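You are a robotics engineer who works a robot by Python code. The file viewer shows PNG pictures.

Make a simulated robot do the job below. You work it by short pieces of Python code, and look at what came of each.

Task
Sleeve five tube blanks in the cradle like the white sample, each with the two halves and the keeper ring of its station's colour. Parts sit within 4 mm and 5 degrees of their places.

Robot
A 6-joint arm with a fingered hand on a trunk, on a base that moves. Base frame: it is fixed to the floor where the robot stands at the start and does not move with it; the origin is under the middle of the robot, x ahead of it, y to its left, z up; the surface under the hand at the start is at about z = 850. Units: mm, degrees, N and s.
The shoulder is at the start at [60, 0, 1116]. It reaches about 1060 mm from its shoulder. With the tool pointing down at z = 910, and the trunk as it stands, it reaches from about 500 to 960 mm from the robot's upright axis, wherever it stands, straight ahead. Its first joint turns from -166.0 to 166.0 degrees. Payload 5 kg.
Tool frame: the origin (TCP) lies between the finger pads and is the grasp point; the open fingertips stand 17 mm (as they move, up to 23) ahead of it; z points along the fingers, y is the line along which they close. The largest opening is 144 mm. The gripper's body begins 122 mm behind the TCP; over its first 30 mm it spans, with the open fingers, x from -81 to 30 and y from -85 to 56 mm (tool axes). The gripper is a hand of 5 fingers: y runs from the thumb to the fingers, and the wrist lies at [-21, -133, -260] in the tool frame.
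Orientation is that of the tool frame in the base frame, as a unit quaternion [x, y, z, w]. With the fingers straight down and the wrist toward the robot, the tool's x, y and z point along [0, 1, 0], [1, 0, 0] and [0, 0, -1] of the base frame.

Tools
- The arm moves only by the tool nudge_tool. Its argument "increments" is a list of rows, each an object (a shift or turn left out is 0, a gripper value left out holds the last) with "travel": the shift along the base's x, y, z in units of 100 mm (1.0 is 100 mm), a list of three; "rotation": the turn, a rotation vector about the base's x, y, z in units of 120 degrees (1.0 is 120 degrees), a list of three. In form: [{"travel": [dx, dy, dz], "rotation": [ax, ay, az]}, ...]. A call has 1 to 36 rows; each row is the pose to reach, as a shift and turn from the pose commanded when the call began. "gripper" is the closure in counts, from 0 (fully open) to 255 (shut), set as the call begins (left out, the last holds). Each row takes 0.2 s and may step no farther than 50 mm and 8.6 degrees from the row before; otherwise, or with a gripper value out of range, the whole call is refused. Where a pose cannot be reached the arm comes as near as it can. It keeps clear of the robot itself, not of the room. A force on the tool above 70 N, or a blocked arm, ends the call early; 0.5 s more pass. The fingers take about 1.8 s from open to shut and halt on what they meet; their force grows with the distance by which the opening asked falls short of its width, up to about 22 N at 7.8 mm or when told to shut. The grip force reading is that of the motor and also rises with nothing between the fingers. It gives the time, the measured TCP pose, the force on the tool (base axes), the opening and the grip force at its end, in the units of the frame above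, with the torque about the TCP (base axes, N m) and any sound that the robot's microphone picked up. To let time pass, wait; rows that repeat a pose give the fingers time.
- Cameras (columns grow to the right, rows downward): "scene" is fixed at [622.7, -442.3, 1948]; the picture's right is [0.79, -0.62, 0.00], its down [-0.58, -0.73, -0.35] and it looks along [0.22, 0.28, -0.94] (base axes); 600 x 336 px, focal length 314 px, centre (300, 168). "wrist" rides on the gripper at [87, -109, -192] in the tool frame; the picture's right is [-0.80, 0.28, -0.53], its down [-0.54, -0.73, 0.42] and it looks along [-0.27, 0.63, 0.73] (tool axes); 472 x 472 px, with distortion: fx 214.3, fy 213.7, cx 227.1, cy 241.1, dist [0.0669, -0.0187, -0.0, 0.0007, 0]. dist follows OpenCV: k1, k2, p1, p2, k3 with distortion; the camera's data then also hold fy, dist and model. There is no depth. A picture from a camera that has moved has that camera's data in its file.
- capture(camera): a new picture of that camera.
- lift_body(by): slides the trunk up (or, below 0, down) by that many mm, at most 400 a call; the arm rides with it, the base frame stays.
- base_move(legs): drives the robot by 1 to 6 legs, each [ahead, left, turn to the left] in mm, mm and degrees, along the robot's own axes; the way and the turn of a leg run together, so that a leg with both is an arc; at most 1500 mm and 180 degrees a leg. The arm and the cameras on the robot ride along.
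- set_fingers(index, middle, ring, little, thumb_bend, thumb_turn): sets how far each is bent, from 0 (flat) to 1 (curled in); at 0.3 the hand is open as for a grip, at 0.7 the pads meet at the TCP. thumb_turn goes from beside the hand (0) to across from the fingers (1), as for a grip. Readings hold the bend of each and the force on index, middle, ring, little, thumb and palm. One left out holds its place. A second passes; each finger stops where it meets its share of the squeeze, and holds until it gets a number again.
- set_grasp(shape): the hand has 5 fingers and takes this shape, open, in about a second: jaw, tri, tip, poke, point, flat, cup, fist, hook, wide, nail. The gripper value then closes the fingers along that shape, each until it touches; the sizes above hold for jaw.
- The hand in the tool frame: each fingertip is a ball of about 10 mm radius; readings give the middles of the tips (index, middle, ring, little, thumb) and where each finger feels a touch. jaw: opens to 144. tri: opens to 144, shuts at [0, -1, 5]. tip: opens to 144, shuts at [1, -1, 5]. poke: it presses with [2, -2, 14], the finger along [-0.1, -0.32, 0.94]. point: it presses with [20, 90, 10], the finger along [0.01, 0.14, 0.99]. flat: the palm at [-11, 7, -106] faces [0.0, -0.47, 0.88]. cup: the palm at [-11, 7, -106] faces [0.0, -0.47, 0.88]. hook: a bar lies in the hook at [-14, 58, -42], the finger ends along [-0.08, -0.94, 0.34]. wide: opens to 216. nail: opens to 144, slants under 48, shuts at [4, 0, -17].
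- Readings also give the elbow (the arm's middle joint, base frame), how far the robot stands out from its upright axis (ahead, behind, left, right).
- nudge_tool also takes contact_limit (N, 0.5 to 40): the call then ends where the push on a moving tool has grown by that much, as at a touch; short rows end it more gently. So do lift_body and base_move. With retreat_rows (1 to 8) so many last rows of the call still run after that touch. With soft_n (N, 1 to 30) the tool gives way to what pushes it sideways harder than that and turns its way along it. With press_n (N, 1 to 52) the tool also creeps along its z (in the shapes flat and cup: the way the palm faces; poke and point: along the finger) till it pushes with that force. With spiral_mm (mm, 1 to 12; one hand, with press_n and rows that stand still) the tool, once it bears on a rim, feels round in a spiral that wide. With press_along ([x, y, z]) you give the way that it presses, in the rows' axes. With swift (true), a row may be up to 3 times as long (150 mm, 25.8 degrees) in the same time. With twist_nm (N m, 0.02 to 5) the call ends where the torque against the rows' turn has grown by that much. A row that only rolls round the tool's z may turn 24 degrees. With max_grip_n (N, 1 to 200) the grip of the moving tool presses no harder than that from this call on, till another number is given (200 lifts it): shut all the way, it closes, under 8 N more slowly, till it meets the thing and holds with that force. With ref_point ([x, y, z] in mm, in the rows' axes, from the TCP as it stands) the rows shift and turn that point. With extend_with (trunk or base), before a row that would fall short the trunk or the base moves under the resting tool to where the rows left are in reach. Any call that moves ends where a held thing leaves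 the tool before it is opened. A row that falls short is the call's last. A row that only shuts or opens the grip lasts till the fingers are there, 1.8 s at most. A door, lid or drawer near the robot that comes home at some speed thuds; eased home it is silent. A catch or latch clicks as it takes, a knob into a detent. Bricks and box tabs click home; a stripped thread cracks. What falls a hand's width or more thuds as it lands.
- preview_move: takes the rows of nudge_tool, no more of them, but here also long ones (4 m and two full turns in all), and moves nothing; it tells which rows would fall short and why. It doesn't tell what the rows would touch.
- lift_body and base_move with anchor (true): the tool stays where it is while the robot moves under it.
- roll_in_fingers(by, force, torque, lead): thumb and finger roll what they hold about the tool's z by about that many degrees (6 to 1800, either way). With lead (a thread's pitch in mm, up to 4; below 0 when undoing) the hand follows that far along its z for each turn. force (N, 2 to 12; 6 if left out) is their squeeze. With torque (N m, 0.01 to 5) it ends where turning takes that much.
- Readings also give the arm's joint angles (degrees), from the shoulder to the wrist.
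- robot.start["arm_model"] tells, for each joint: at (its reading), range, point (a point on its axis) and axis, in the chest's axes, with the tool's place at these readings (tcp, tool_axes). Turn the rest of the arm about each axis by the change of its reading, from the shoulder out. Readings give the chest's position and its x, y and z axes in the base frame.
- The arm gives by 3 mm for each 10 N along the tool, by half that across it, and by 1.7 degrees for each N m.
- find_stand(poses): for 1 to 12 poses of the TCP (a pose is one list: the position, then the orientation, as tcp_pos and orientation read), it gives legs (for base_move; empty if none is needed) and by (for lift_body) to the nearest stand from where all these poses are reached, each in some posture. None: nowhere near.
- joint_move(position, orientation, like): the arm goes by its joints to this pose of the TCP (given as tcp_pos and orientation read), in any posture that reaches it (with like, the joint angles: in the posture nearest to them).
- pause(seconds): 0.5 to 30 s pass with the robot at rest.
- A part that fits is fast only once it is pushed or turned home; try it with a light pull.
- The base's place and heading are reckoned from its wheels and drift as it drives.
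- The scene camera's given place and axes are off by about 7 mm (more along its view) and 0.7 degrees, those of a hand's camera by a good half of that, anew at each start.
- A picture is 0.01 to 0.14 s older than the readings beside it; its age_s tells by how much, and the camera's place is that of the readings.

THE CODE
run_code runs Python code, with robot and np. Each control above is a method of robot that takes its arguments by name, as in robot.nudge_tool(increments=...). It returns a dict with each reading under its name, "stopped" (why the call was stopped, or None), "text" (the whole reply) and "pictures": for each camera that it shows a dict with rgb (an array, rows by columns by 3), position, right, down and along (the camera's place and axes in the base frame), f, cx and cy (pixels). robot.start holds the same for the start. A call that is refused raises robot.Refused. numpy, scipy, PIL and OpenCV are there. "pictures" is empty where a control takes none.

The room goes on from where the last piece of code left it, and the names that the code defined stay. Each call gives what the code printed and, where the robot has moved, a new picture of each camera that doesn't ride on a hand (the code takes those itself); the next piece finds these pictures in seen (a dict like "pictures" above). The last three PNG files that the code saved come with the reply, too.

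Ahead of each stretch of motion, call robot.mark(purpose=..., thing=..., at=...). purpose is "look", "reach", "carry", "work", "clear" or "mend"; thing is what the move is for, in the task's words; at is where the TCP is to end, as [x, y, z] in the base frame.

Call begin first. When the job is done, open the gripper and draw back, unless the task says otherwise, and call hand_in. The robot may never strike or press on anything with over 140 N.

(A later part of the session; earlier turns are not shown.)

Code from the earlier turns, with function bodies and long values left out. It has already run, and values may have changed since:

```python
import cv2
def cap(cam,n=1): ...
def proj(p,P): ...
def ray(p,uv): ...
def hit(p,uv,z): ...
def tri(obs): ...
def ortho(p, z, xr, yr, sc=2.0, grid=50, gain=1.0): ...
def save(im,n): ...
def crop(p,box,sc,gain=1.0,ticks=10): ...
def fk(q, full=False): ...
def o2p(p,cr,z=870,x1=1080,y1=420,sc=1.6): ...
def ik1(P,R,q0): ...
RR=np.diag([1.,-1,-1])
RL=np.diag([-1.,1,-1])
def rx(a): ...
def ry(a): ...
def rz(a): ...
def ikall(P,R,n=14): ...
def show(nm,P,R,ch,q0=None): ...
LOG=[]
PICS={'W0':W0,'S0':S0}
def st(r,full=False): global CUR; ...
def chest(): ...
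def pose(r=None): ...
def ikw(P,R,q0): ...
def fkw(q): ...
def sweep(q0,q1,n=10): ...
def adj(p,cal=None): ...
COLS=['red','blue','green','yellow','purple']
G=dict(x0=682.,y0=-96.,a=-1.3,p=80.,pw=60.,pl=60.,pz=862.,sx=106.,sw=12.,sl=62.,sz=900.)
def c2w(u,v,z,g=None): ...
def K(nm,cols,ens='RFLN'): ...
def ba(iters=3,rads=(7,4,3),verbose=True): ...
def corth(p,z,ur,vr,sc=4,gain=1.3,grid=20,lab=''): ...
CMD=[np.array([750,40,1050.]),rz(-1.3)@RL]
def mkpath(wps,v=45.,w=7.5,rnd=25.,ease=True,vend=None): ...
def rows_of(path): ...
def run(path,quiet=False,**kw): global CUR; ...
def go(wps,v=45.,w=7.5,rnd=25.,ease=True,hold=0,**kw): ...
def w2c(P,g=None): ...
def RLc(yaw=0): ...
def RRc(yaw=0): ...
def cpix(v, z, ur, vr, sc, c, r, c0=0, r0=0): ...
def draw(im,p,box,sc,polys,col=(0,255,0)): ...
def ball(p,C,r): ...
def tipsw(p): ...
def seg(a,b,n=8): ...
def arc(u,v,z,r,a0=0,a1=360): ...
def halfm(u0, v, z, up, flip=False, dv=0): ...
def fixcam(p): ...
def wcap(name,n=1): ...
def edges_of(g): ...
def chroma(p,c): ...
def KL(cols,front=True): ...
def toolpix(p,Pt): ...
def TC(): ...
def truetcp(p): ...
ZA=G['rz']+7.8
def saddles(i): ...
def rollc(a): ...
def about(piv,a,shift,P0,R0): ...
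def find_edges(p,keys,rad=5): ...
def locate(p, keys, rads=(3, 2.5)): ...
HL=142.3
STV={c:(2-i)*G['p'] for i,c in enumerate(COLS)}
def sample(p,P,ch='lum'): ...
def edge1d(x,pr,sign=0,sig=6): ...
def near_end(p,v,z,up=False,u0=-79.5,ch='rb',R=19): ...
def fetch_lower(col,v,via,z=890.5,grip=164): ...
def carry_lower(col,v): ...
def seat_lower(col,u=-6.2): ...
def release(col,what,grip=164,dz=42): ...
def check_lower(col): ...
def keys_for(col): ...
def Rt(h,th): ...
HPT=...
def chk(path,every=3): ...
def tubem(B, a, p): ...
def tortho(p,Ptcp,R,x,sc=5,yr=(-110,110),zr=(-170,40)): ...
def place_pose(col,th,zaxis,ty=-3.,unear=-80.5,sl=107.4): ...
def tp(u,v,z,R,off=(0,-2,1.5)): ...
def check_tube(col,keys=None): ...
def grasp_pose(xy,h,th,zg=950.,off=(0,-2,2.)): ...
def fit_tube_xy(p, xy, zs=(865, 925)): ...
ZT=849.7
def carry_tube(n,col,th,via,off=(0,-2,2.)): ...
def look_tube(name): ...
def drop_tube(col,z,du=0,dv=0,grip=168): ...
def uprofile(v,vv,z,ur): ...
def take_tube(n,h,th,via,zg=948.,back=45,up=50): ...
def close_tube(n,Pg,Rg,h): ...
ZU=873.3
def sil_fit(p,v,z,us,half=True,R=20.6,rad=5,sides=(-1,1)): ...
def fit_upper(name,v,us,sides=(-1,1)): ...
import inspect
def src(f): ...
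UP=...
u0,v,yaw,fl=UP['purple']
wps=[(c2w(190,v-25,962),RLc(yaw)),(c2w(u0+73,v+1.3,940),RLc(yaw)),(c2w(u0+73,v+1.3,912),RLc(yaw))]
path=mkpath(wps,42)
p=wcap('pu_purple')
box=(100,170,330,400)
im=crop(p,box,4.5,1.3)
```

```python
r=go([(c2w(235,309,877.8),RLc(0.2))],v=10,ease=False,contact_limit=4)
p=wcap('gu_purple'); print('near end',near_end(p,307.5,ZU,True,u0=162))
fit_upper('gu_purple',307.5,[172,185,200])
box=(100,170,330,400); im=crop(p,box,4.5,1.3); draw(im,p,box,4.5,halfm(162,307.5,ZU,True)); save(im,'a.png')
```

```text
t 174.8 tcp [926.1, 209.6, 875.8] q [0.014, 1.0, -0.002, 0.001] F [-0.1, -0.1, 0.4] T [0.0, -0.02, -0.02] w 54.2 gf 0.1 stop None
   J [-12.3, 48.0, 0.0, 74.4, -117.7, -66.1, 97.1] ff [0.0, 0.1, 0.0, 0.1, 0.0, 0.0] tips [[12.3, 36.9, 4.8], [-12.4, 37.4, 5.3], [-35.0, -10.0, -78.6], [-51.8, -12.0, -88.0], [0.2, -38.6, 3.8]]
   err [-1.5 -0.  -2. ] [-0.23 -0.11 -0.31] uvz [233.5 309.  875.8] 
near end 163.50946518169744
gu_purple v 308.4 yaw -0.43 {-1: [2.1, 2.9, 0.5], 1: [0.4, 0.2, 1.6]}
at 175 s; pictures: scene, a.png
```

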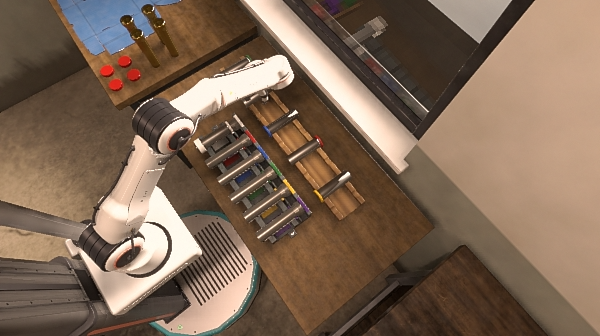

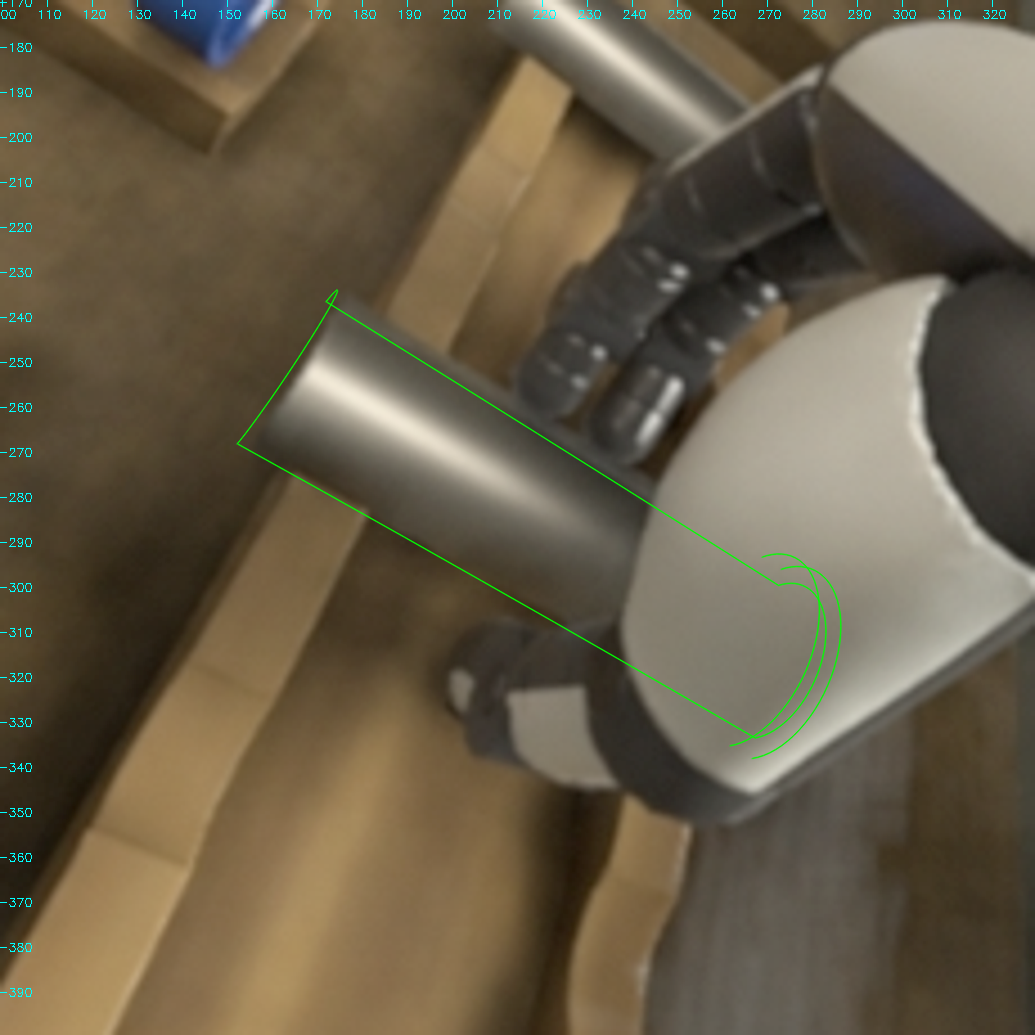

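```python
r=run([tuple(CMD)],gripper=255,max_grip_n=10); print(r.get('touch'))
p=wcap('ku_purple'); print('near end',near_end(p,307.5,ZU,True,u0=162))
fit_upper('ku_purple',307.5,[172,185,200])
box=(100,170,330,400); im=crop(p,box,4.5,1.3); draw(im,p,box,4.5,halfm(162,307.5,ZU,True)); save(im,'a.png')
```

```text
t 176.1 tcp [926.0, 209.6, 876.2] q [0.014, 1.0, -0.002, 0.002] F [-0.2, -0.1, 0.7] T [-0.02, 0.0, -0.01] w 38.7 gf 10.2 stop None
   J [-12.3, 47.9, 0.0, 74.4, -117.7, -66.0, 97.1] ff [0.5, 0.5, 0.1, 0.0, 1.3, 0.0] tips [[12.4, 27.2, 5.8], [-13.2, 28.0, 5.2], [-35.0, -10.0, -78.6], [-51.8, -12.0, -88.0], [0.7, -33.9, 4.5]]
   err [-1.6 -0.  -1.6] [-0.23 -0.23 -0.31] uvz [233.4 309.  876.2] 
[[11.5, 19.2, 1.8], [-12.5, 18.8, 2.4], None, None, [-0.4, -22.8, 2.1]]
near end 163.5052336074105
ku_purple v 306.2 yaw -1.4 {-1: [1.2, 2.0, -1.1], 1: [-1.2, -0.8, -0.2]}
at 176 s; pictures: scene, a.png
```

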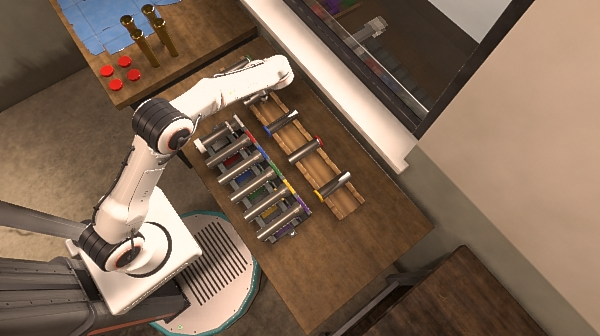

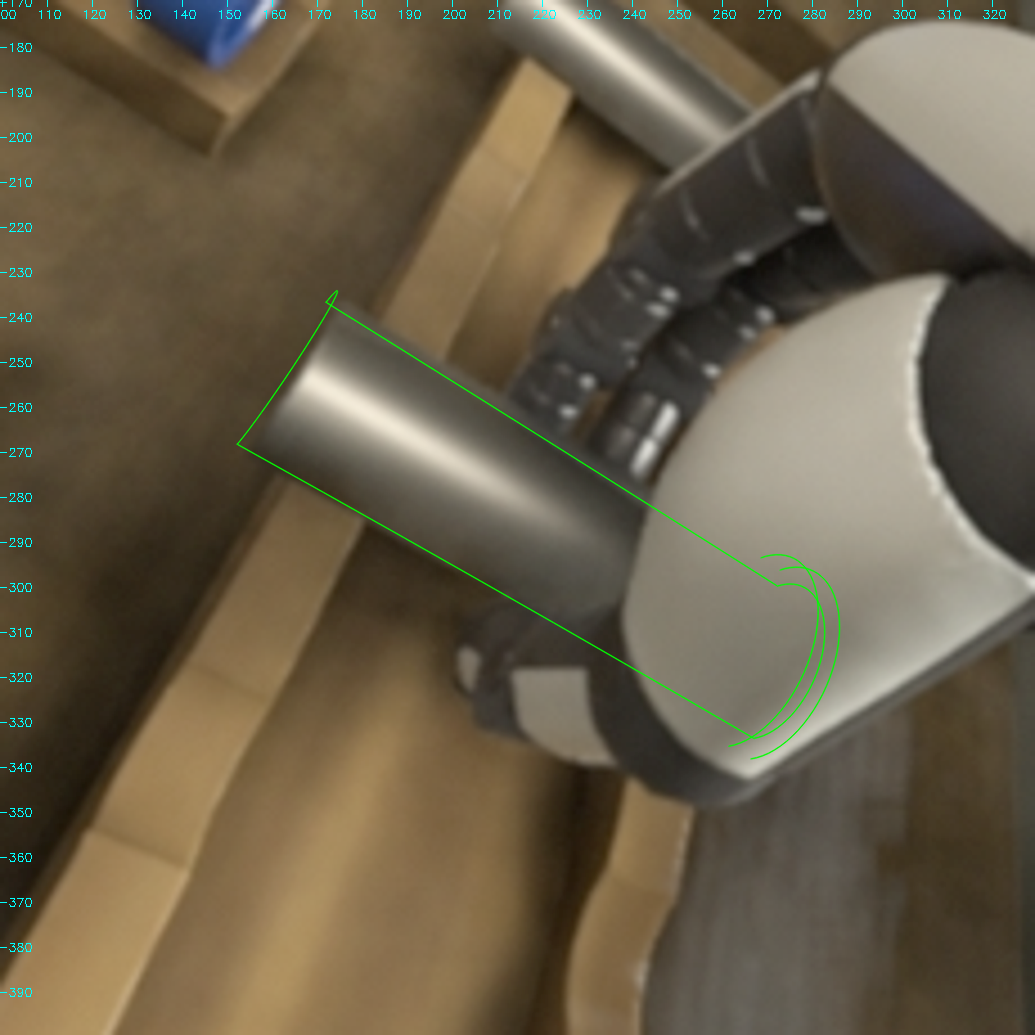

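```python
for l in LOG:
    ff=l.get('finger forces')
    if ff and l['gripper_force']>3: print(l['time_s'],w2c(l['tcp_pos']).round(1),l['width'],l['gripper_force'],ff,l['force'],l.get('touch'))
```

```text
15.0 [231.3 232.5 889.7] 34.4 11.5 [2.0, 3.2, 0.0, 0.1, 6.1, 0.0] [0.4, -0.5, 0.3] [[12.2, 19.3, 3.1], [-12.0, 19.0, 2.4], None, None, [-0.5, -22.4, 1.7]]
17.5 [ -7.3 163.4 927.1] 34.6 11.8 [5.7, 6.5, 0.1, 0.0, 12.0, 0.0] [-0.3, -1.0, -1.8] [[12.2, 19.0, 2.4], [-13.3, 18.5, 3.1], None, None, [0.0, -21.7, 2.2]]
19.3 [ -5.7 160.4 896.1] 34.6 11.8 [5.8, 6.8, 0.0, 0.1, 11.5, 0.0] [0.7, 0.0, -2.1] [[11.9, 18.4, 2.8], [-12.6, 19.3, 3.0], None, None, [-0.5, -21.0, 2.3]]
20.3 [ -7.9 160.2 894.7] 35.2 11.5 [6.0, 8.7, 0.1, 0.0, 11.4, 0.0] [-0.5, 1.0, -0.1] [[11.7, 19.3, 2.7], [-13.1, 18.5, 3.0], None, None, [-1.2, -20.8, 2.0]]
21.3 [ -7.8 160.3 894.9] 55.3 3.1 [1.0, 5.6, 0.0, 0.1, 0.1, 0.1] [0.9, 1.8, 0.2] [[12.7, 18.2, 3.1], [-13.4, 18.7, 3.7], None, None, None]
29.3 [231.3 -79.8 890.9] 36.8 9.6 [3.9, 4.4, 0.0, 0.0, 8.8, 0.0] [-1.0, -0.4, -0.4] [[12.2, 20.0, 3.3], [-12.1, 20.3, 4.3], None, None, [0.6, -22.5, 2.8]]
31.8 [  -6.  -160.5  921.4] 36.5 9.9 [4.1, 4.6, 0.0, 0.0, 8.7, 0.0] [-0.2, 0.4, -2.5] [[11.4, 20.6, 4.6], [-12.1, 20.6, 4.0], None, None, [0.1, -22.0, 4.0]]
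33.5 [  -7.  -159.3  898.7] 36.4 9.3 [4.1, 4.7, 0.0, 0.0, 8.8, 0.0] [-0.3, -0.4, -2.2] [[11.9, 19.9, 4.8], [-11.9, 20.2, 4.3], None, None, [0.4, -21.1, 2.3]]
40.9 [ 231.3 -234.7  890.6] 36.7 9.6 [2.7, 3.2, 0.1, 0.1, 5.8, 0.0] [0.0, 0.8, 0.5] [[11.9, 19.3, 4.5], [-11.5, 19.1, 4.4], None, None, [-0.3, -22.5, 3.4]]
43.5 [ -5.5 -78.1 920.8] 34.4 9.8 [4.5, 5.1, 0.0, 0.1, 9.5, 0.0] [0.4, 0.4, -2.3] [[13.3, 18.9, 3.9], [-13.2, 19.2, 3.4], None, None, [0.8, -22.3, 3.9]]
45.3 [ -6.4 -78.1 900.9] 34.4 10.2 [4.4, 5.0, 0.1, 0.0, 9.7, 0.0] [-0.1, -0.8, -0.9] [[13.6, 18.0, 3.8], [-13.3, 18.6, 4.3], None, None, [-1.2, -22.7, 3.5]]
53.9 [231.4  76.3 889.6] 33.5 9.5 [4.0, 5.1, 0.0, 0.1, 10.2, 0.0] [-0.2, -1.6, -0.1] [[11.8, 19.7, 3.7], [-12.0, 19.7, 4.2], None, None, [0.0, -20.7, 3.1]]
56.3 [-6.10e+00  3.00e-01  9.19e+02] 34.4 9.9 [4.7, 5.3, 0.0, 0.0, 9.8, 0.1] [0.3, -0.2, -2.6] [[12.8, 21.5, 3.8], [-12.2, 19.8, 4.8], None, None, [0.2, -20.7, 3.2]]
58.0 [-6.600e+00  8.000e-01  8.993e+02] 33.9 9.8 [4.5, 4.9, 0.0, 0.1, 10.3, 0.1] [0.6, -0.4, -1.5] [[13.3, 19.4, 4.2], [-12.3, 20.1, 4.3], None, None, [0.2, -21.1, 3.2]]
67.1 [232.  388.7 891.2] 37.7 10.2 [3.9, 4.7, 0.0, 0.0, 9.0, 0.0] [0.2, 0.1, 1.0] [[11.4, 19.1, 3.7], [-12.3, 18.8, 4.2], None, None, [0.3, -21.1, 3.4]]
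70.9 [ -6.2  82.4 919.6] 37.1 10.0 [4.1, 4.5, 0.0, 0.1, 8.6, 0.0] [-0.1, -0.5, -1.4] [[12.2, 19.2, 4.7], [-12.1, 19.2, 4.3], None, None, [-0.8, -21.9, 3.0]]
72.6 [ -5.3  82.5 898.9] 37.0 10.2 [3.9, 4.5, 0.0, 0.1, 9.2, 0.1] [-0.6, -1.1, -1.0] [[11.9, 19.1, 3.5], [-11.5, 18.8, 3.8], None, None, [-0.6, -23.5, 3.1]]
82.2 [  19.2 -415.8  960.1] 29.7 13.7 [1.8, 3.0, 0.1, 0.0, 4.3, 0.0] [-0.5, 0.5, 0.2] [[11.9, 14.5, 7.2], [-11.8, 14.4, 5.6], None, None, [-0.2, -21.2, 4.7]]
91.4 [  29.3 -164.   916.2] 31.4 13.7 [7.5, 7.6, 0.0, 0.0, 11.7, 0.1] [1.2, 2.9, -0.5] [[14.8, 20.7, 11.3], [-13.0, 16.0, 5.4], None, None, [0.4, -20.0, 1.9]]
92.9 [  19.5 -158.3  917.9] 30.6 13.4 [6.6, 6.8, 0.0, 0.0, 13.2, 0.0] [-0.7, -0.3, -3.0] [[13.1, 14.0, 5.2], [-13.1, 15.4, 5.5], None, None, [-0.1, -19.5, 2.0]]
94.3 [  19.1 -158.   909.9] 30.7 14.1 [6.2, 7.1, 0.1, 0.0, 13.3, 0.0] [-0.1, -0.6, -1.4] [[12.4, 14.6, 4.7], [-12.4, 15.0, 5.3], None, None, [-0.2, -20.6, 2.4]]
103.8 [  40.9 -337.7  948.2] 27.8 13.8 [6.7, 6.2, 0.0, 0.0, 13.2, 0.0] [-0.1, -0.2, 0.6] [[11.3, 16.2, 4.9], [-12.0, 15.2, 2.5], None, None, [0.2, -19.5, 2.0]]
108.3 [ 16.7 -77.3 926.1] 28.0 13.9 [7.2, 6.5, 0.0, 0.0, 13.9, 0.0] [-0.8, 0.3, -3.6] [[12.5, 15.8, 5.1], [-12.0, 16.3, 2.9], None, None, [-0.1, -19.8, 1.8]]
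109.3 [ 17.3 -77.1 913.2] 28.0 14.2 [7.2, 6.7, 0.0, 0.1, 13.9, 0.0] [-0.2, -1.1, -2.5] [[12.3, 16.2, 5.3], [-12.2, 15.3, 3.2], None, None, [-0.3, -20.1, 2.3]]
120.6 [ 301.9 -412.3  949. ] 26.9 14.1 [9.1, 6.0, 0.0, 0.0, 14.6, 0.0] [-0.3, 1.0, 0.5] [[12.5, 15.5, 6.0], [-12.1, 15.4, 3.0], None, None, [-0.1, -19.5, 3.9]]
125.8 [ 16.    2.3 925.1] 26.8 14.2 [8.2, 5.8, 0.0, 0.0, 14.2, 0.0] [0.5, 1.0, -2.9] [[11.8, 15.7, 7.1], [-12.6, 16.4, 4.3], None, None, [0.0, -18.7, 3.6]]
126.8 [ 15.2   3.8 912.6] 26.8 13.7 [8.1, 6.0, 0.0, 0.0, 14.2, 0.0] [-0.4, 0.4, -2.6] [[12.1, 15.8, 6.8], [-11.6, 16.0, 3.1], None, None, [-0.2, -19.5, 3.5]]
139.8 [353.8  -3.4 948.1] 28.8 13.6 [7.5, 5.9, 0.0, 0.0, 12.5, 0.0] [0.3, 0.2, -0.2] [[12.6, 13.8, 4.9], [-12.4, 12.2, 2.9], None, None, [0.3, -20.4, 1.3]]
144.4 [ 15.9  83.6 923.7] 28.7 14.6 [6.2, 6.3, 0.0, 0.0, 12.3, 0.0] [0.3, -0.5, -2.6] [[12.7, 14.2, 5.0], [-11.9, 13.3, 3.4], None, None, [0.3, -21.3, 1.9]]
145.3 [ 16.2  82.1 914. ] 28.7 14.0 [6.4, 7.5, 0.0, 0.1, 12.4, 0.0] [-0.3, -0.2, -1.3] [[12.6, 14.3, 4.8], [-13.3, 12.7, 5.0], None, None, [-0.3, -21.0, 2.7]]
158.0 [368.3 325.2 949.6] 26.6 14.0 [8.9, 6.4, 0.1, 0.0, 14.6, 0.0] [-0.2, 0.7, 0.3] [[12.5, 14.6, 7.6], [-12.1, 14.4, 4.0], None, None, [0.0, -21.2, 3.8]]
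161.8 [374.1 322.7 947.5] 29.7 14.3 [5.7, 6.0, 0.1, 0.0, 11.7, 0.0] [0.7, 0.4, 1.3] [[12.9, 16.1, 2.7], [-10.9, 14.9, 2.3], None, None, [1.4, -19.0, 1.2]]
166.3 [ 14.6 161.3 923.3] 27.1 13.4 [6.1, 4.6, 0.1, 0.0, 10.8, 0.0] [-0.1, -1.2, -4.2] [[13.0, 15.8, 2.5], [-11.6, 12.9, 0.9], None, None, [1.5, -16.9, 1.2]]
167.6 [ 14.5 161.  916.5] 27.6 13.7 [6.9, 6.4, 0.1, 0.1, 11.3, 0.0] [-0.9, 0.0, -1.4] [[11.9, 16.5, 3.3], [-12.3, 14.0, 3.3], None, None, [0.6, -16.4, 0.5]]
176.1 [233.4 309.  876.2] 38.7 10.2 [0.5, 0.5, 0.1, 0.0, 1.3, 0.0] [-0.2, -0.1, 0.7] [[11.5, 19.2, 1.8], [-12.5, 18.8, 2.4], None, None, [-0.4, -22.8, 2.1]]
at 176 s; pictures: none, as the robot has not moved
```

```python
r=robot.capture(camera='wrist'); print(r['text'])
```

```text
taken
at 176 s; pictures: none, as the robot has not moved
```

```python
r=robot.pause(seconds=0.5); st(r); print(r['touch'],r['bend'])
```

```text
t 176.6 tcp [926.0, 209.5, 875.5] q [0.014, 1.0, -0.002, 0.002] F [-0.6, -0.6, 0.9] T [-0.01, 0.01, -0.03] w 29.7 gf 10.5 stop None
   J [-12.3, 47.9, 0.0, 74.5, -117.7, -66.0, 97.0] ff [1.7, 0.0, 0.0, 0.0, 2.2, 0.0] tips [[11.9, 22.2, 5.0], [-12.6, 18.3, 3.9], [-34.6, -10.3, -86.5], [-50.7, -9.8, -93.4], [1.0, -22.0, 3.8]]
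[[12.5, 26.1, -15.4], None, None, None, [0.6, -12.5, 0.7]] [0.64, 0.66, 0.98, 0.99, 0.61, 1.0]
at 177 s; pictures: scene
```

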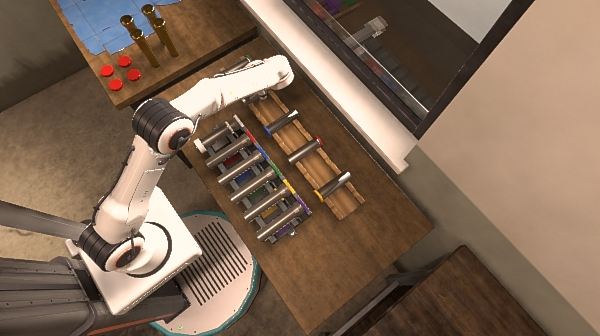

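```python
p=wcap('ku_purple2')
box=(100,170,330,400); im=crop(p,box,4.5,1.3); draw(im,p,box,4.5,halfm(162,307.5,ZU,True)); save(im,'a.png')
s=seen['scene']; save(crop(s,(220,50,320,130),10,1.2),'b.png')
```

```text
at 177 s; pictures: a.png, b.png
```

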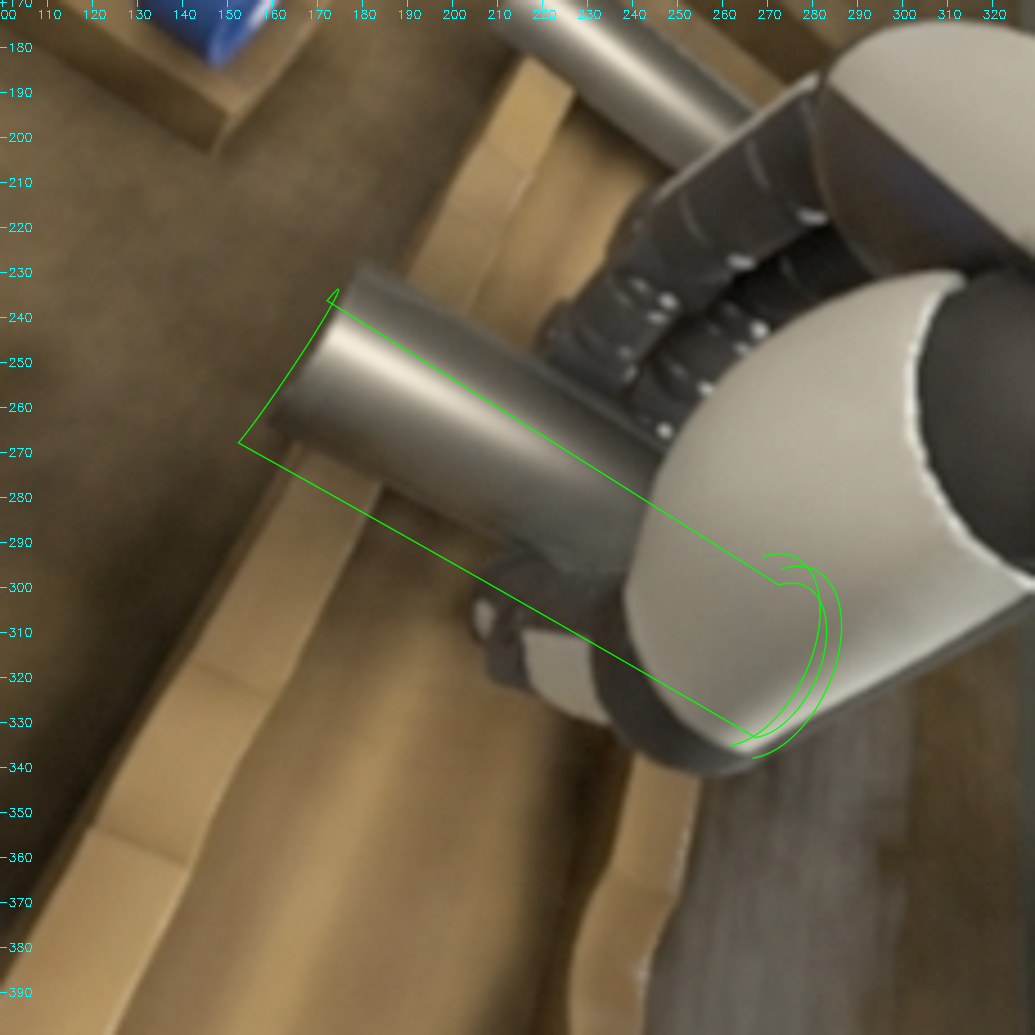

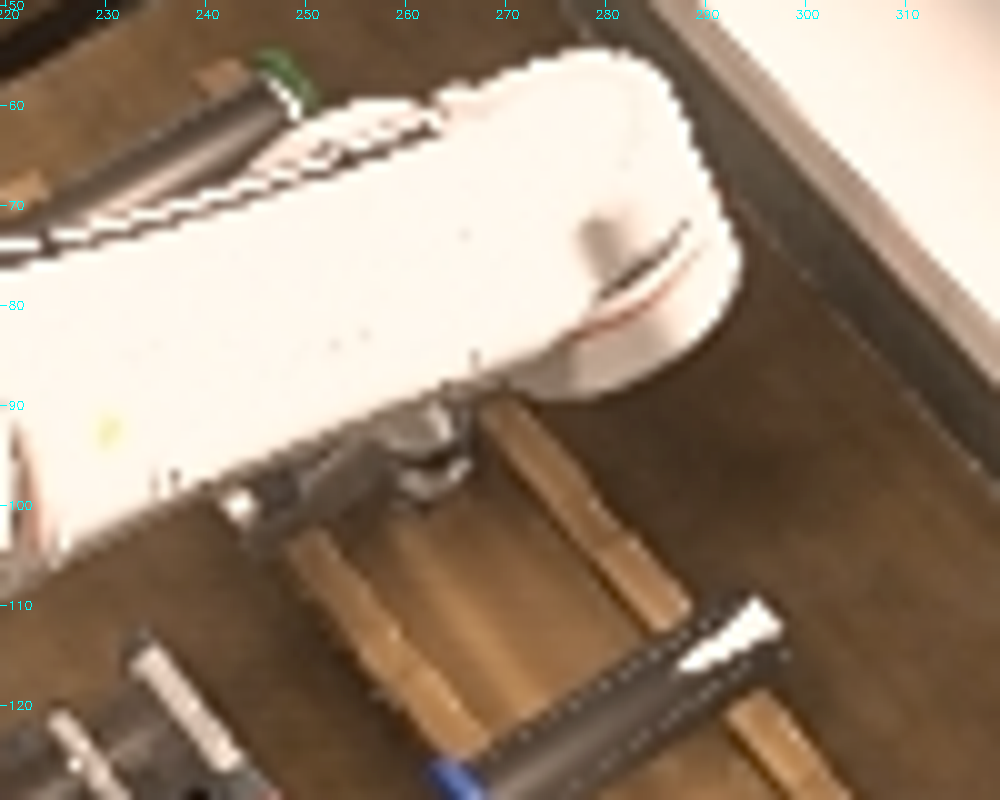

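```python
robot.mark(purpose='mend',thing='purple upper half',at=c2w(235,310,881).round().tolist())
P0=CMD[0].copy()
r=run([(P0,CMD[1]),(P0,CMD[1]),(c2w(235,310,879.5),CMD[1]),(c2w(235,311,881),CMD[1])],gripper=150); print(r.get('touch'))
p=wcap('gu_purple2'); print('near end',near_end(p,310,ZU,True,u0=162))
fit_upper('gu_purple2',310,[172,185,200])
box=(100,170,330,400); im=crop(p,box,4.5,1.3); draw(im,p,box,4.5,halfm(163,310,ZU,True)); save(im,'a.png')
```

```text
t 178.8 tcp [925.4, 212.1, 878.2] q [0.014, 1.0, -0.002, 0.002] F [-0.2, 0.6, 0.1] T [0.01, 0.02, 0.0] w 59.5 gf 0.0 stop None
   J [-12.6, 47.7, 0.0, 74.2, -117.8, -66.2, 97.6] ff [0.0, 0.0, 0.0, 0.1, 0.0, 0.0] tips [[12.6, 39.4, 5.1], [-12.4, 40.5, 5.7], [-35.2, -10.3, -78.9], [-51.5, -11.9, -88.3], [0.6, -41.2, 4.0]]
   err [-2.2  0.5 -2.8] [-0.23 -0.23 -0.31] uvz [232.8 311.4 878.2] 
None
near end 161.8224345110871
gu_purple2 v 315.0 yaw 3.36 {-1: [2.7, 3.6, 2.4], 1: [-0.2, 1.1, 3.4]}
at 179 s; pictures: scene, a.png
```

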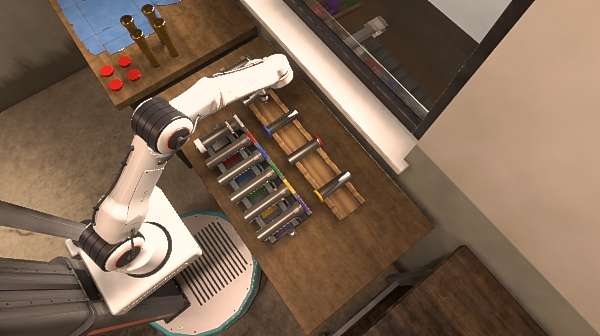

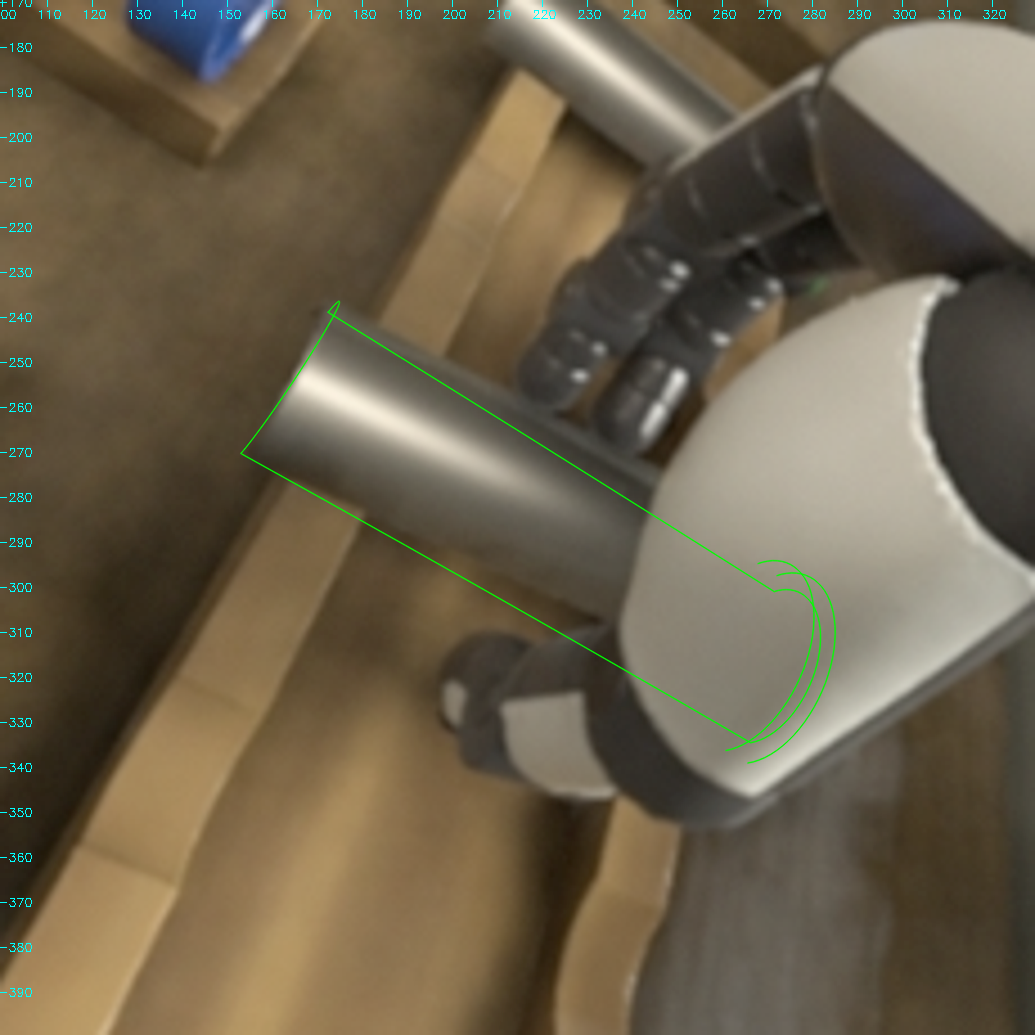

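```python
r=run([(c2w(235.5,315.5,882),RLc(3))]); 
print(r['tcp_pos'][2])
if 878.6<r['tcp_pos'][2]<881:
    r=run([tuple(CMD)]*2,gripper=255,max_grip_n=10); print(r.get('touch'))
p=wcap('ku_purple3'); print('near end',near_end(p,312,ZU,True,u0=162))
fit_upper('ku_purple3',312,[172,185,200])
box=(100,170,330,400); im=crop(p,box,4.5,1.3); draw(im,p,box,4.5,halfm(162,314,ZU,True,dv=7)); save(im,'a.png')
```

```text
t 179.4 tcp [925.5, 214.5, 881.3] q [-0.015, 1.0, 0.0, 0.003] F [0.0, -0.8, -0.3] T [-0.02, -0.02, -0.06] w 59.5 gf 0.1 stop None
   J [-12.7, 48.9, 0.0, 71.9, -117.5, -69.2, 97.1] ff [0.0, 0.1, 0.0, 0.1, 0.0, 0.1] tips [[12.6, 39.4, 5.1], [-12.4, 40.5, 5.7], [-35.2, -10.3, -78.9], [-51.5, -11.9, -88.3], [0.6, -41.2, 4.0]]
   err [-2.7 -1.6 -0.7] [ 0.   -0.34  0.21] uvz [232.8 313.8 881.3] 
881.3
near end 161.51011124407617
ku_purple3 v 316.2 yaw 4.65 {-1: [0.2, 1.7, 0.6], 1: [-2.2, -1.1, 1.9]}
at 179 s; pictures: scene, a.png
```

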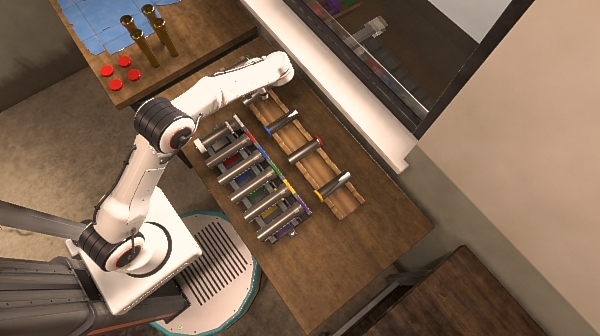

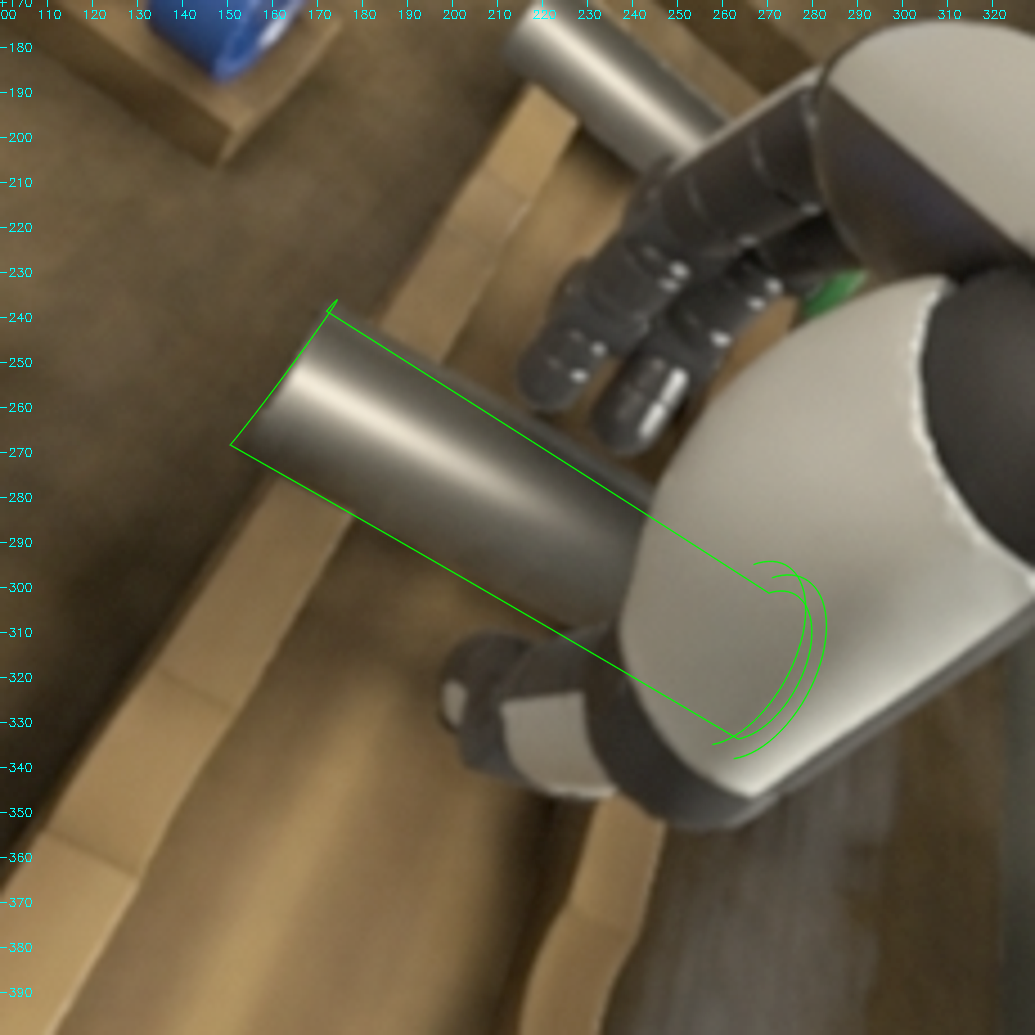

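```python
from scipy.ndimage import gaussian_filter, map_coordinates
from scipy.optimize import least_squares
def reg(pa,pb,P,sig=1.0):
    # find dp of pb so that points P look as in pa
    ia=gaussian_filter(pa['rgbf'].mean(2),sig); ib=gaussian_filter(pb['rgbf'].mean(2),sig)
    ia=ia-gaussian_filter(ia,6); ib=ib-gaussian_filter(ib,6)
    ua=proj(adj(pa),P); ub=proj(adj(pb),P); ok=((ua>6)&(ua<465)&(ub>6)&(ub<465)).all(1); P=P[ok]; ua=ua[ok]
    A=map_coordinates(ia,[ua[:,1],ua[:,0]],order=1)
    def f(x):
        q=dict(pb); q['dp']=x; u=proj(adj(q),P)
        return np.r_[(map_coordinates(ib,[u[:,1],u[:,0]],order=1)-A)/1.5,x/[1,1,1,.1,.1,.1]*3]
    s=least_squares(f,np.zeros(6),loss='cauchy',diff_step=None,x_scale=[1,1,1,.1,.1,.1],jac='3-point')
    q=dict(pb); q['dp']=s.x
    print('n',len(P),'dp',s.x.round(2),'rms',np.sqrt(np.mean(s.fun**2)).round(2),'tcp a',w2c(truetcp(pa)[0]).round(1),'b',w2c(truetcp(q)[0]).round(1))
    return s.x
def grid(ur,vr,z,d=1.5):
    U,V=np.meshgrid(np.arange(*ur,d),np.arange(*vr,d)); return c2w(U.ravel(),V.ravel(),np.full(U.size,z))
P=np.r_[grid((170,196),(200,275),873.4,1),grid((170,196),(345,430),873.4,1),grid((268,294),(190,260),873.4,1),grid((-70,145),(372,386),862,1.5),grid((20,150),(290,365),849.7,2),grid((90,115),(200,280),902.4,1),grid((90,130),(385,430),900,1)]
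for n in ['gu_purple2','ku_purple3','pu_purple']: reg(PICS['gu_purple'],PICS[n],P)
im=crop(PICS['ku_purple3'],(0,0,472,472),2.2,ticks=50)
for uv in proj(adj(PICS['ku_purple3']),P[::15]): cv2.circle(im,(int(uv[0]*2.2),int(uv[1]*2.2)),1,(0,255,0),-1)
save(im,'a.png')
```

```text
n 12855 dp [ 0.89 -0.11  0.04  0.05  0.05  0.02] rms 1.46 tcp a [233.6 308.6 874.9] b [233.4 311.2 878.7]
n 12817 dp [ 0.6   0.49 -0.43 -0.08 -0.05 -0.11] rms 1.9 tcp a [233.6 308.6 874.9] b [234.1 314.5 879.9]
n 12872 dp [ 1.95 -1.22 -0.62  0.42  0.02 -0.  ] rms 3.36 tcp a [233.6 308.6 874.9] b [232.9 308.8 909.7]
at 179 s; pictures: a.png
```

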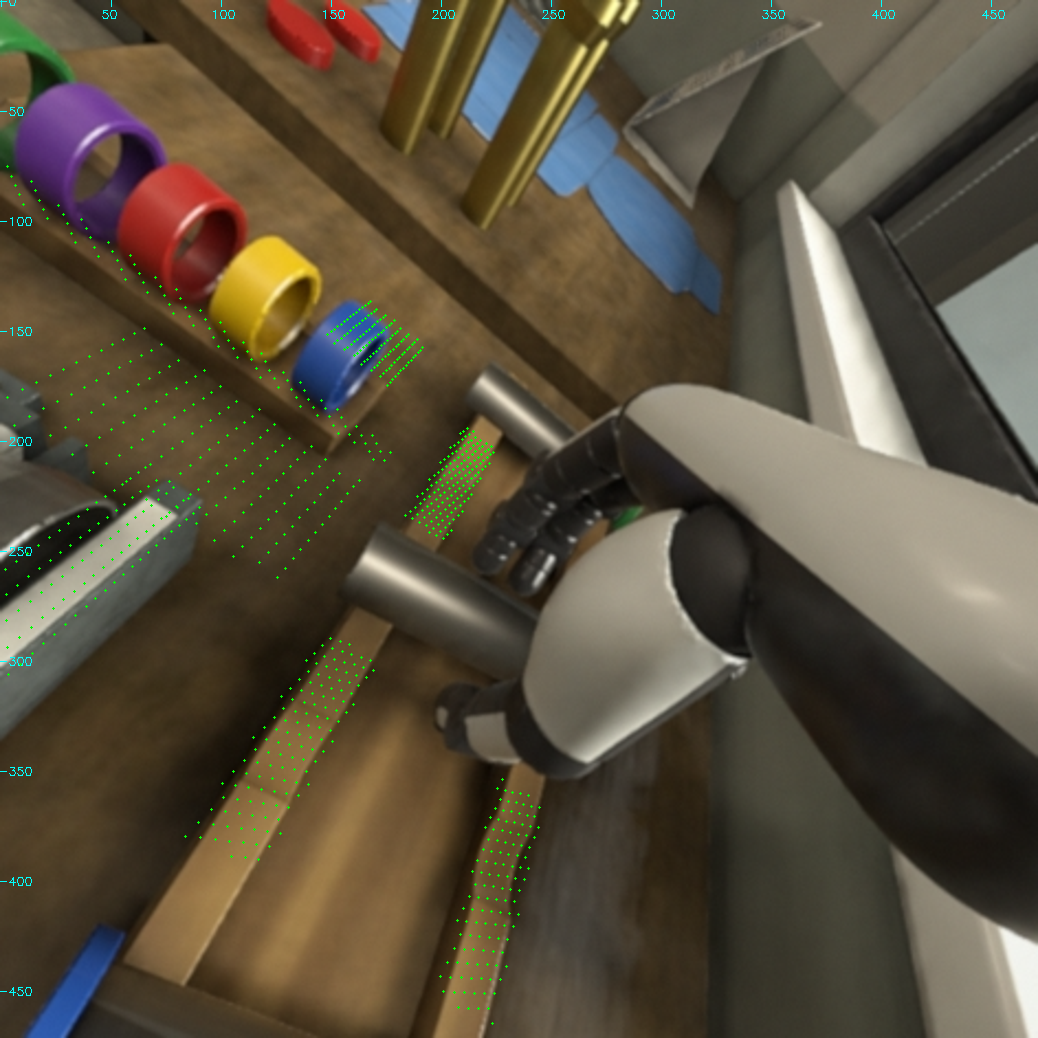

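```python
r=run([(c2w(235.5,317,880.4),RLc(4))]); 
p=wcap('gu_purple4'); reg(PICS['gu_purple'],p,P)
r=run([tuple(CMD)]*2,gripper=255,max_grip_n=10); print(r.get('touch'))
p=wcap('ku_purple4'); print('near end',near_end(p,312,ZU,True,u0=162))
fit_upper('ku_purple4',312,[172,185,200])
box=(100,170,330,400); im=crop(p,box,4.5,1.3); draw(im,p,box,4.5,halfm(162,315,ZU,True,dv=10)); save(im,'a.png')
```

```text
t 180.0 tcp [926.0, 216.4, 878.8] q [-0.023, 1.0, -0.002, 0.003] F [0.0, -0.2, 1.2] T [0.02, 0.05, 0.01] w 59.5 gf 0.0 stop None
   J [-12.9, 49.5, 0.0, 70.9, -117.6, -70.1, 97.3] ff [0.1, 0.1, 0.0, 0.0, 0.0, 0.1] tips [[12.6, 39.4, 5.1], [-12.4, 40.5, 5.7], [-35.2, -10.3, -78.9], [-51.5, -11.9, -88.3], [0.6, -41.2, 4.0]]
   err [-2.3 -1.2 -1.6] [-0.22 -0.35  0.13] uvz [233.3 315.8 878.8] 
n 12750 dp [ 0.6   0.33 -0.07  0.05 -0.08 -0.08] rms 2.36 tcp a [233.6 308.6 874.9] b [234.2 316.7 878.6]
t 181.9 tcp [925.9, 216.1, 878.3] q [-0.023, 1.0, -0.002, 0.002] F [0.4, 0.4, -0.2] T [0.01, 0.0, 0.0] w 37.4 gf 10.2 stop None
   J [-12.9, 49.6, 0.0, 71.0, -117.6, -70.0, 97.2] ff [5.0, 4.0, 0.1, 0.0, 8.7, 0.1] tips [[12.4, 26.2, 5.6], [-13.3, 28.2, 5.5], [-34.6, -8.7, -87.7], [-50.6, -10.2, -95.6], [-0.1, -32.8, 3.6]]
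   err [-2.4 -1.5 -2.1] [-0.22 -0.23  0.13] uvz [233.2 315.5 878.3] 
[[11.0, 19.3, 3.7], [-12.7, 19.9, 3.9], None, None, [1.6, -22.6, 4.8]]
near end 161.66496474959663
ku_purple4 v 313.1 yaw 2.99 {-1: [-1.0, -0.2, -1.4], 1: [-3.4, -3.0, -0.1]}
at 182 s; pictures: scene, a.png
```

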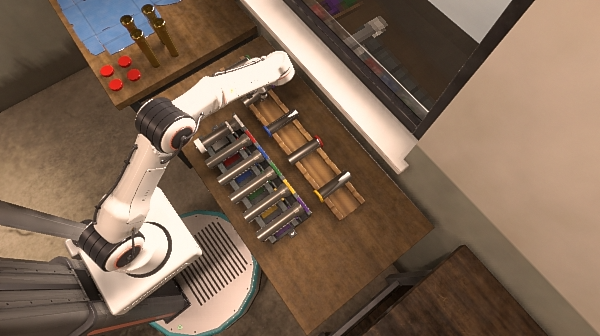

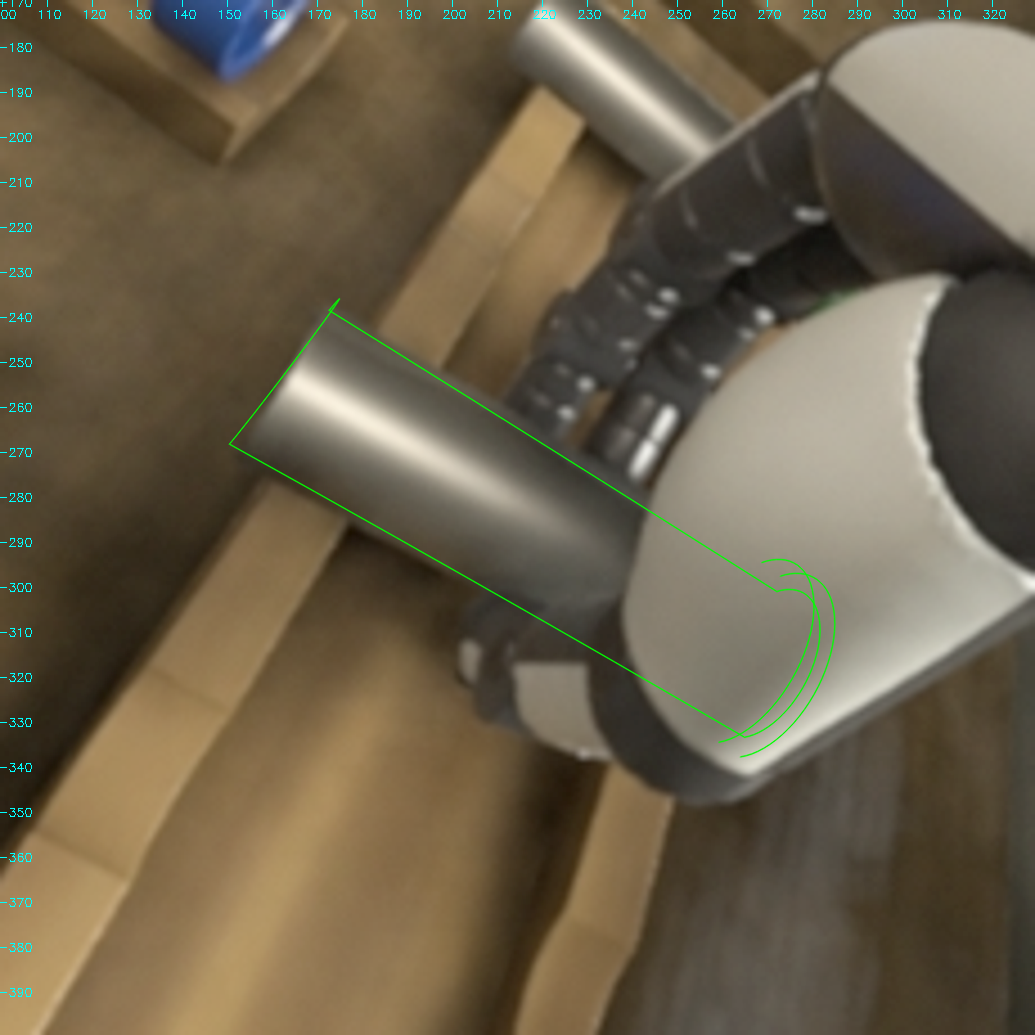

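```python
def hover_upper(col,name,rimz=4.5,R_ori=False):
    p=wcap(name); locate(p,keys_for(col)+(K('p',['purple'],'RF')+KL(['purple']) if col=='purple' else []))
    T,R=truetcp(p); t=w2c(T); z=t[2]-rimz
    ne=near_end(p,t[1]-1.5,z,True,u0=t[0]-72.5)
    o=sil_fit(p,t[1]-1.5,z,[t[0]-62,t[0]-50,t[0]-38,t[0]-26])
    print('near end',round(ne,1),'cmd',w2c(CMD[0]).round(1),'sil',{s:o[s].round(1).tolist() for s in o})
    box=(110,200,290,400); im=crop(p,box,5.5,1.4)
    draw(im,p,box,5.5,halfm(ne,t[1]-1.5,z,True)); draw(im,p,box,5.5,halfm(-79.3,STV[col],ZA,False),(255,255,0)); save(im,'a.png')
    return p
vs=STV['purple']+1.5
wps=[(c2w(235.5,317,930),None),(c2w(200,235,965),RLc(3)),(c2w(25,vs+30,962),RLc(.5)),(c2w(-6.8,vs,950),RLc(.5)),(c2w(-6.8,vs,927),None)]
chk(mkpath(wps,40))
robot.mark(purpose='carry',thing='purple upper half',at=c2w(-6.8,vs,902.5).round().tolist())
r=go(wps,v=40,hold=1); print(r.get('touch'))
p=hover_upper('purple','hu_purple')
```

```text
0 [928. 218. 897.] [ -13.   49.   69. -118.  -72.  100.] cam [ 846.  105. 1089.] wr [ 955.   86. 1157.]
3 [899. 154. 957.] [  -8.   38.   80. -117.  -76.   99.] cam [ 815.   43. 1149.] wr [ 924.   22. 1217.]
6 [848.  54. 964.] [   1.   28.   94. -117.  -78.   90.] cam [ 763.  -56. 1156.] wr [ 872.  -78. 1224.]
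9 [797. -46. 963.] [  12.   22.  103. -117.  -82.   82.] cam [ 710. -156. 1155.] wr [ 818. -179. 1223.]
12 [ 745. -147.  963.] [  25.   20.  106. -119.  -88.   76.] cam [ 657. -255. 1155.] wr [ 765. -280. 1223.]
15 [ 686. -241.  954.] [  38.   20.  108. -122.  -94.   69.] cam [ 597. -348. 1146.] wr [ 704. -374. 1214.]
17 [ 674. -251.  927.] [  39.   22.  109. -124.  -90.   64.] cam [ 585. -359. 1119.] wr [ 692. -385. 1187.]
rows 18 min margin 38.0 max err 0.0 max step 5.2
t 186.6 tcp [672.9, -250.6, 926.2] q [0.007, 1.0, 0.0, 0.001] F [-0.5, 1.1, -2.7] T [0.03, 0.0, -0.06] w 36.4 gf 10.1 stop None
   J [39.3, 22.1, 0.0, 109.4, -124.0, -89.9, 63.7] ff [4.5, 3.7, 0.0, 0.0, 8.1, 0.0] tips [[12.4, 26.2, 5.6], [-12.2, 26.9, 4.5], [-36.3, -5.6, -93.4], [-52.6, -8.5, -99.8], [-0.1, -32.8, 3.6]]
   err [-0.8  0.9 -0.8] [-0.   -0.11  0.19] uvz [  -7.6 -157.7  926.2] 
[[12.3, 17.7, 3.0], [-12.6, 19.4, 3.7], None, None, [0.7, -23.4, 5.9]]
locate n 19 dp [ 0.41 -0.09 -0.11 -0.   -0.01 -0.02] rms 0.33 tcp [  -7.7 -158.4  925.8]
near end -79.5 cmd [  -6.8 -158.6  927. ] sil {-1: [3.4, 3.4, 3.5, 3.3], 1: [0.2, -4.8, 0.5, 0.4]}
at 187 s; pictures: scene, a.png
```

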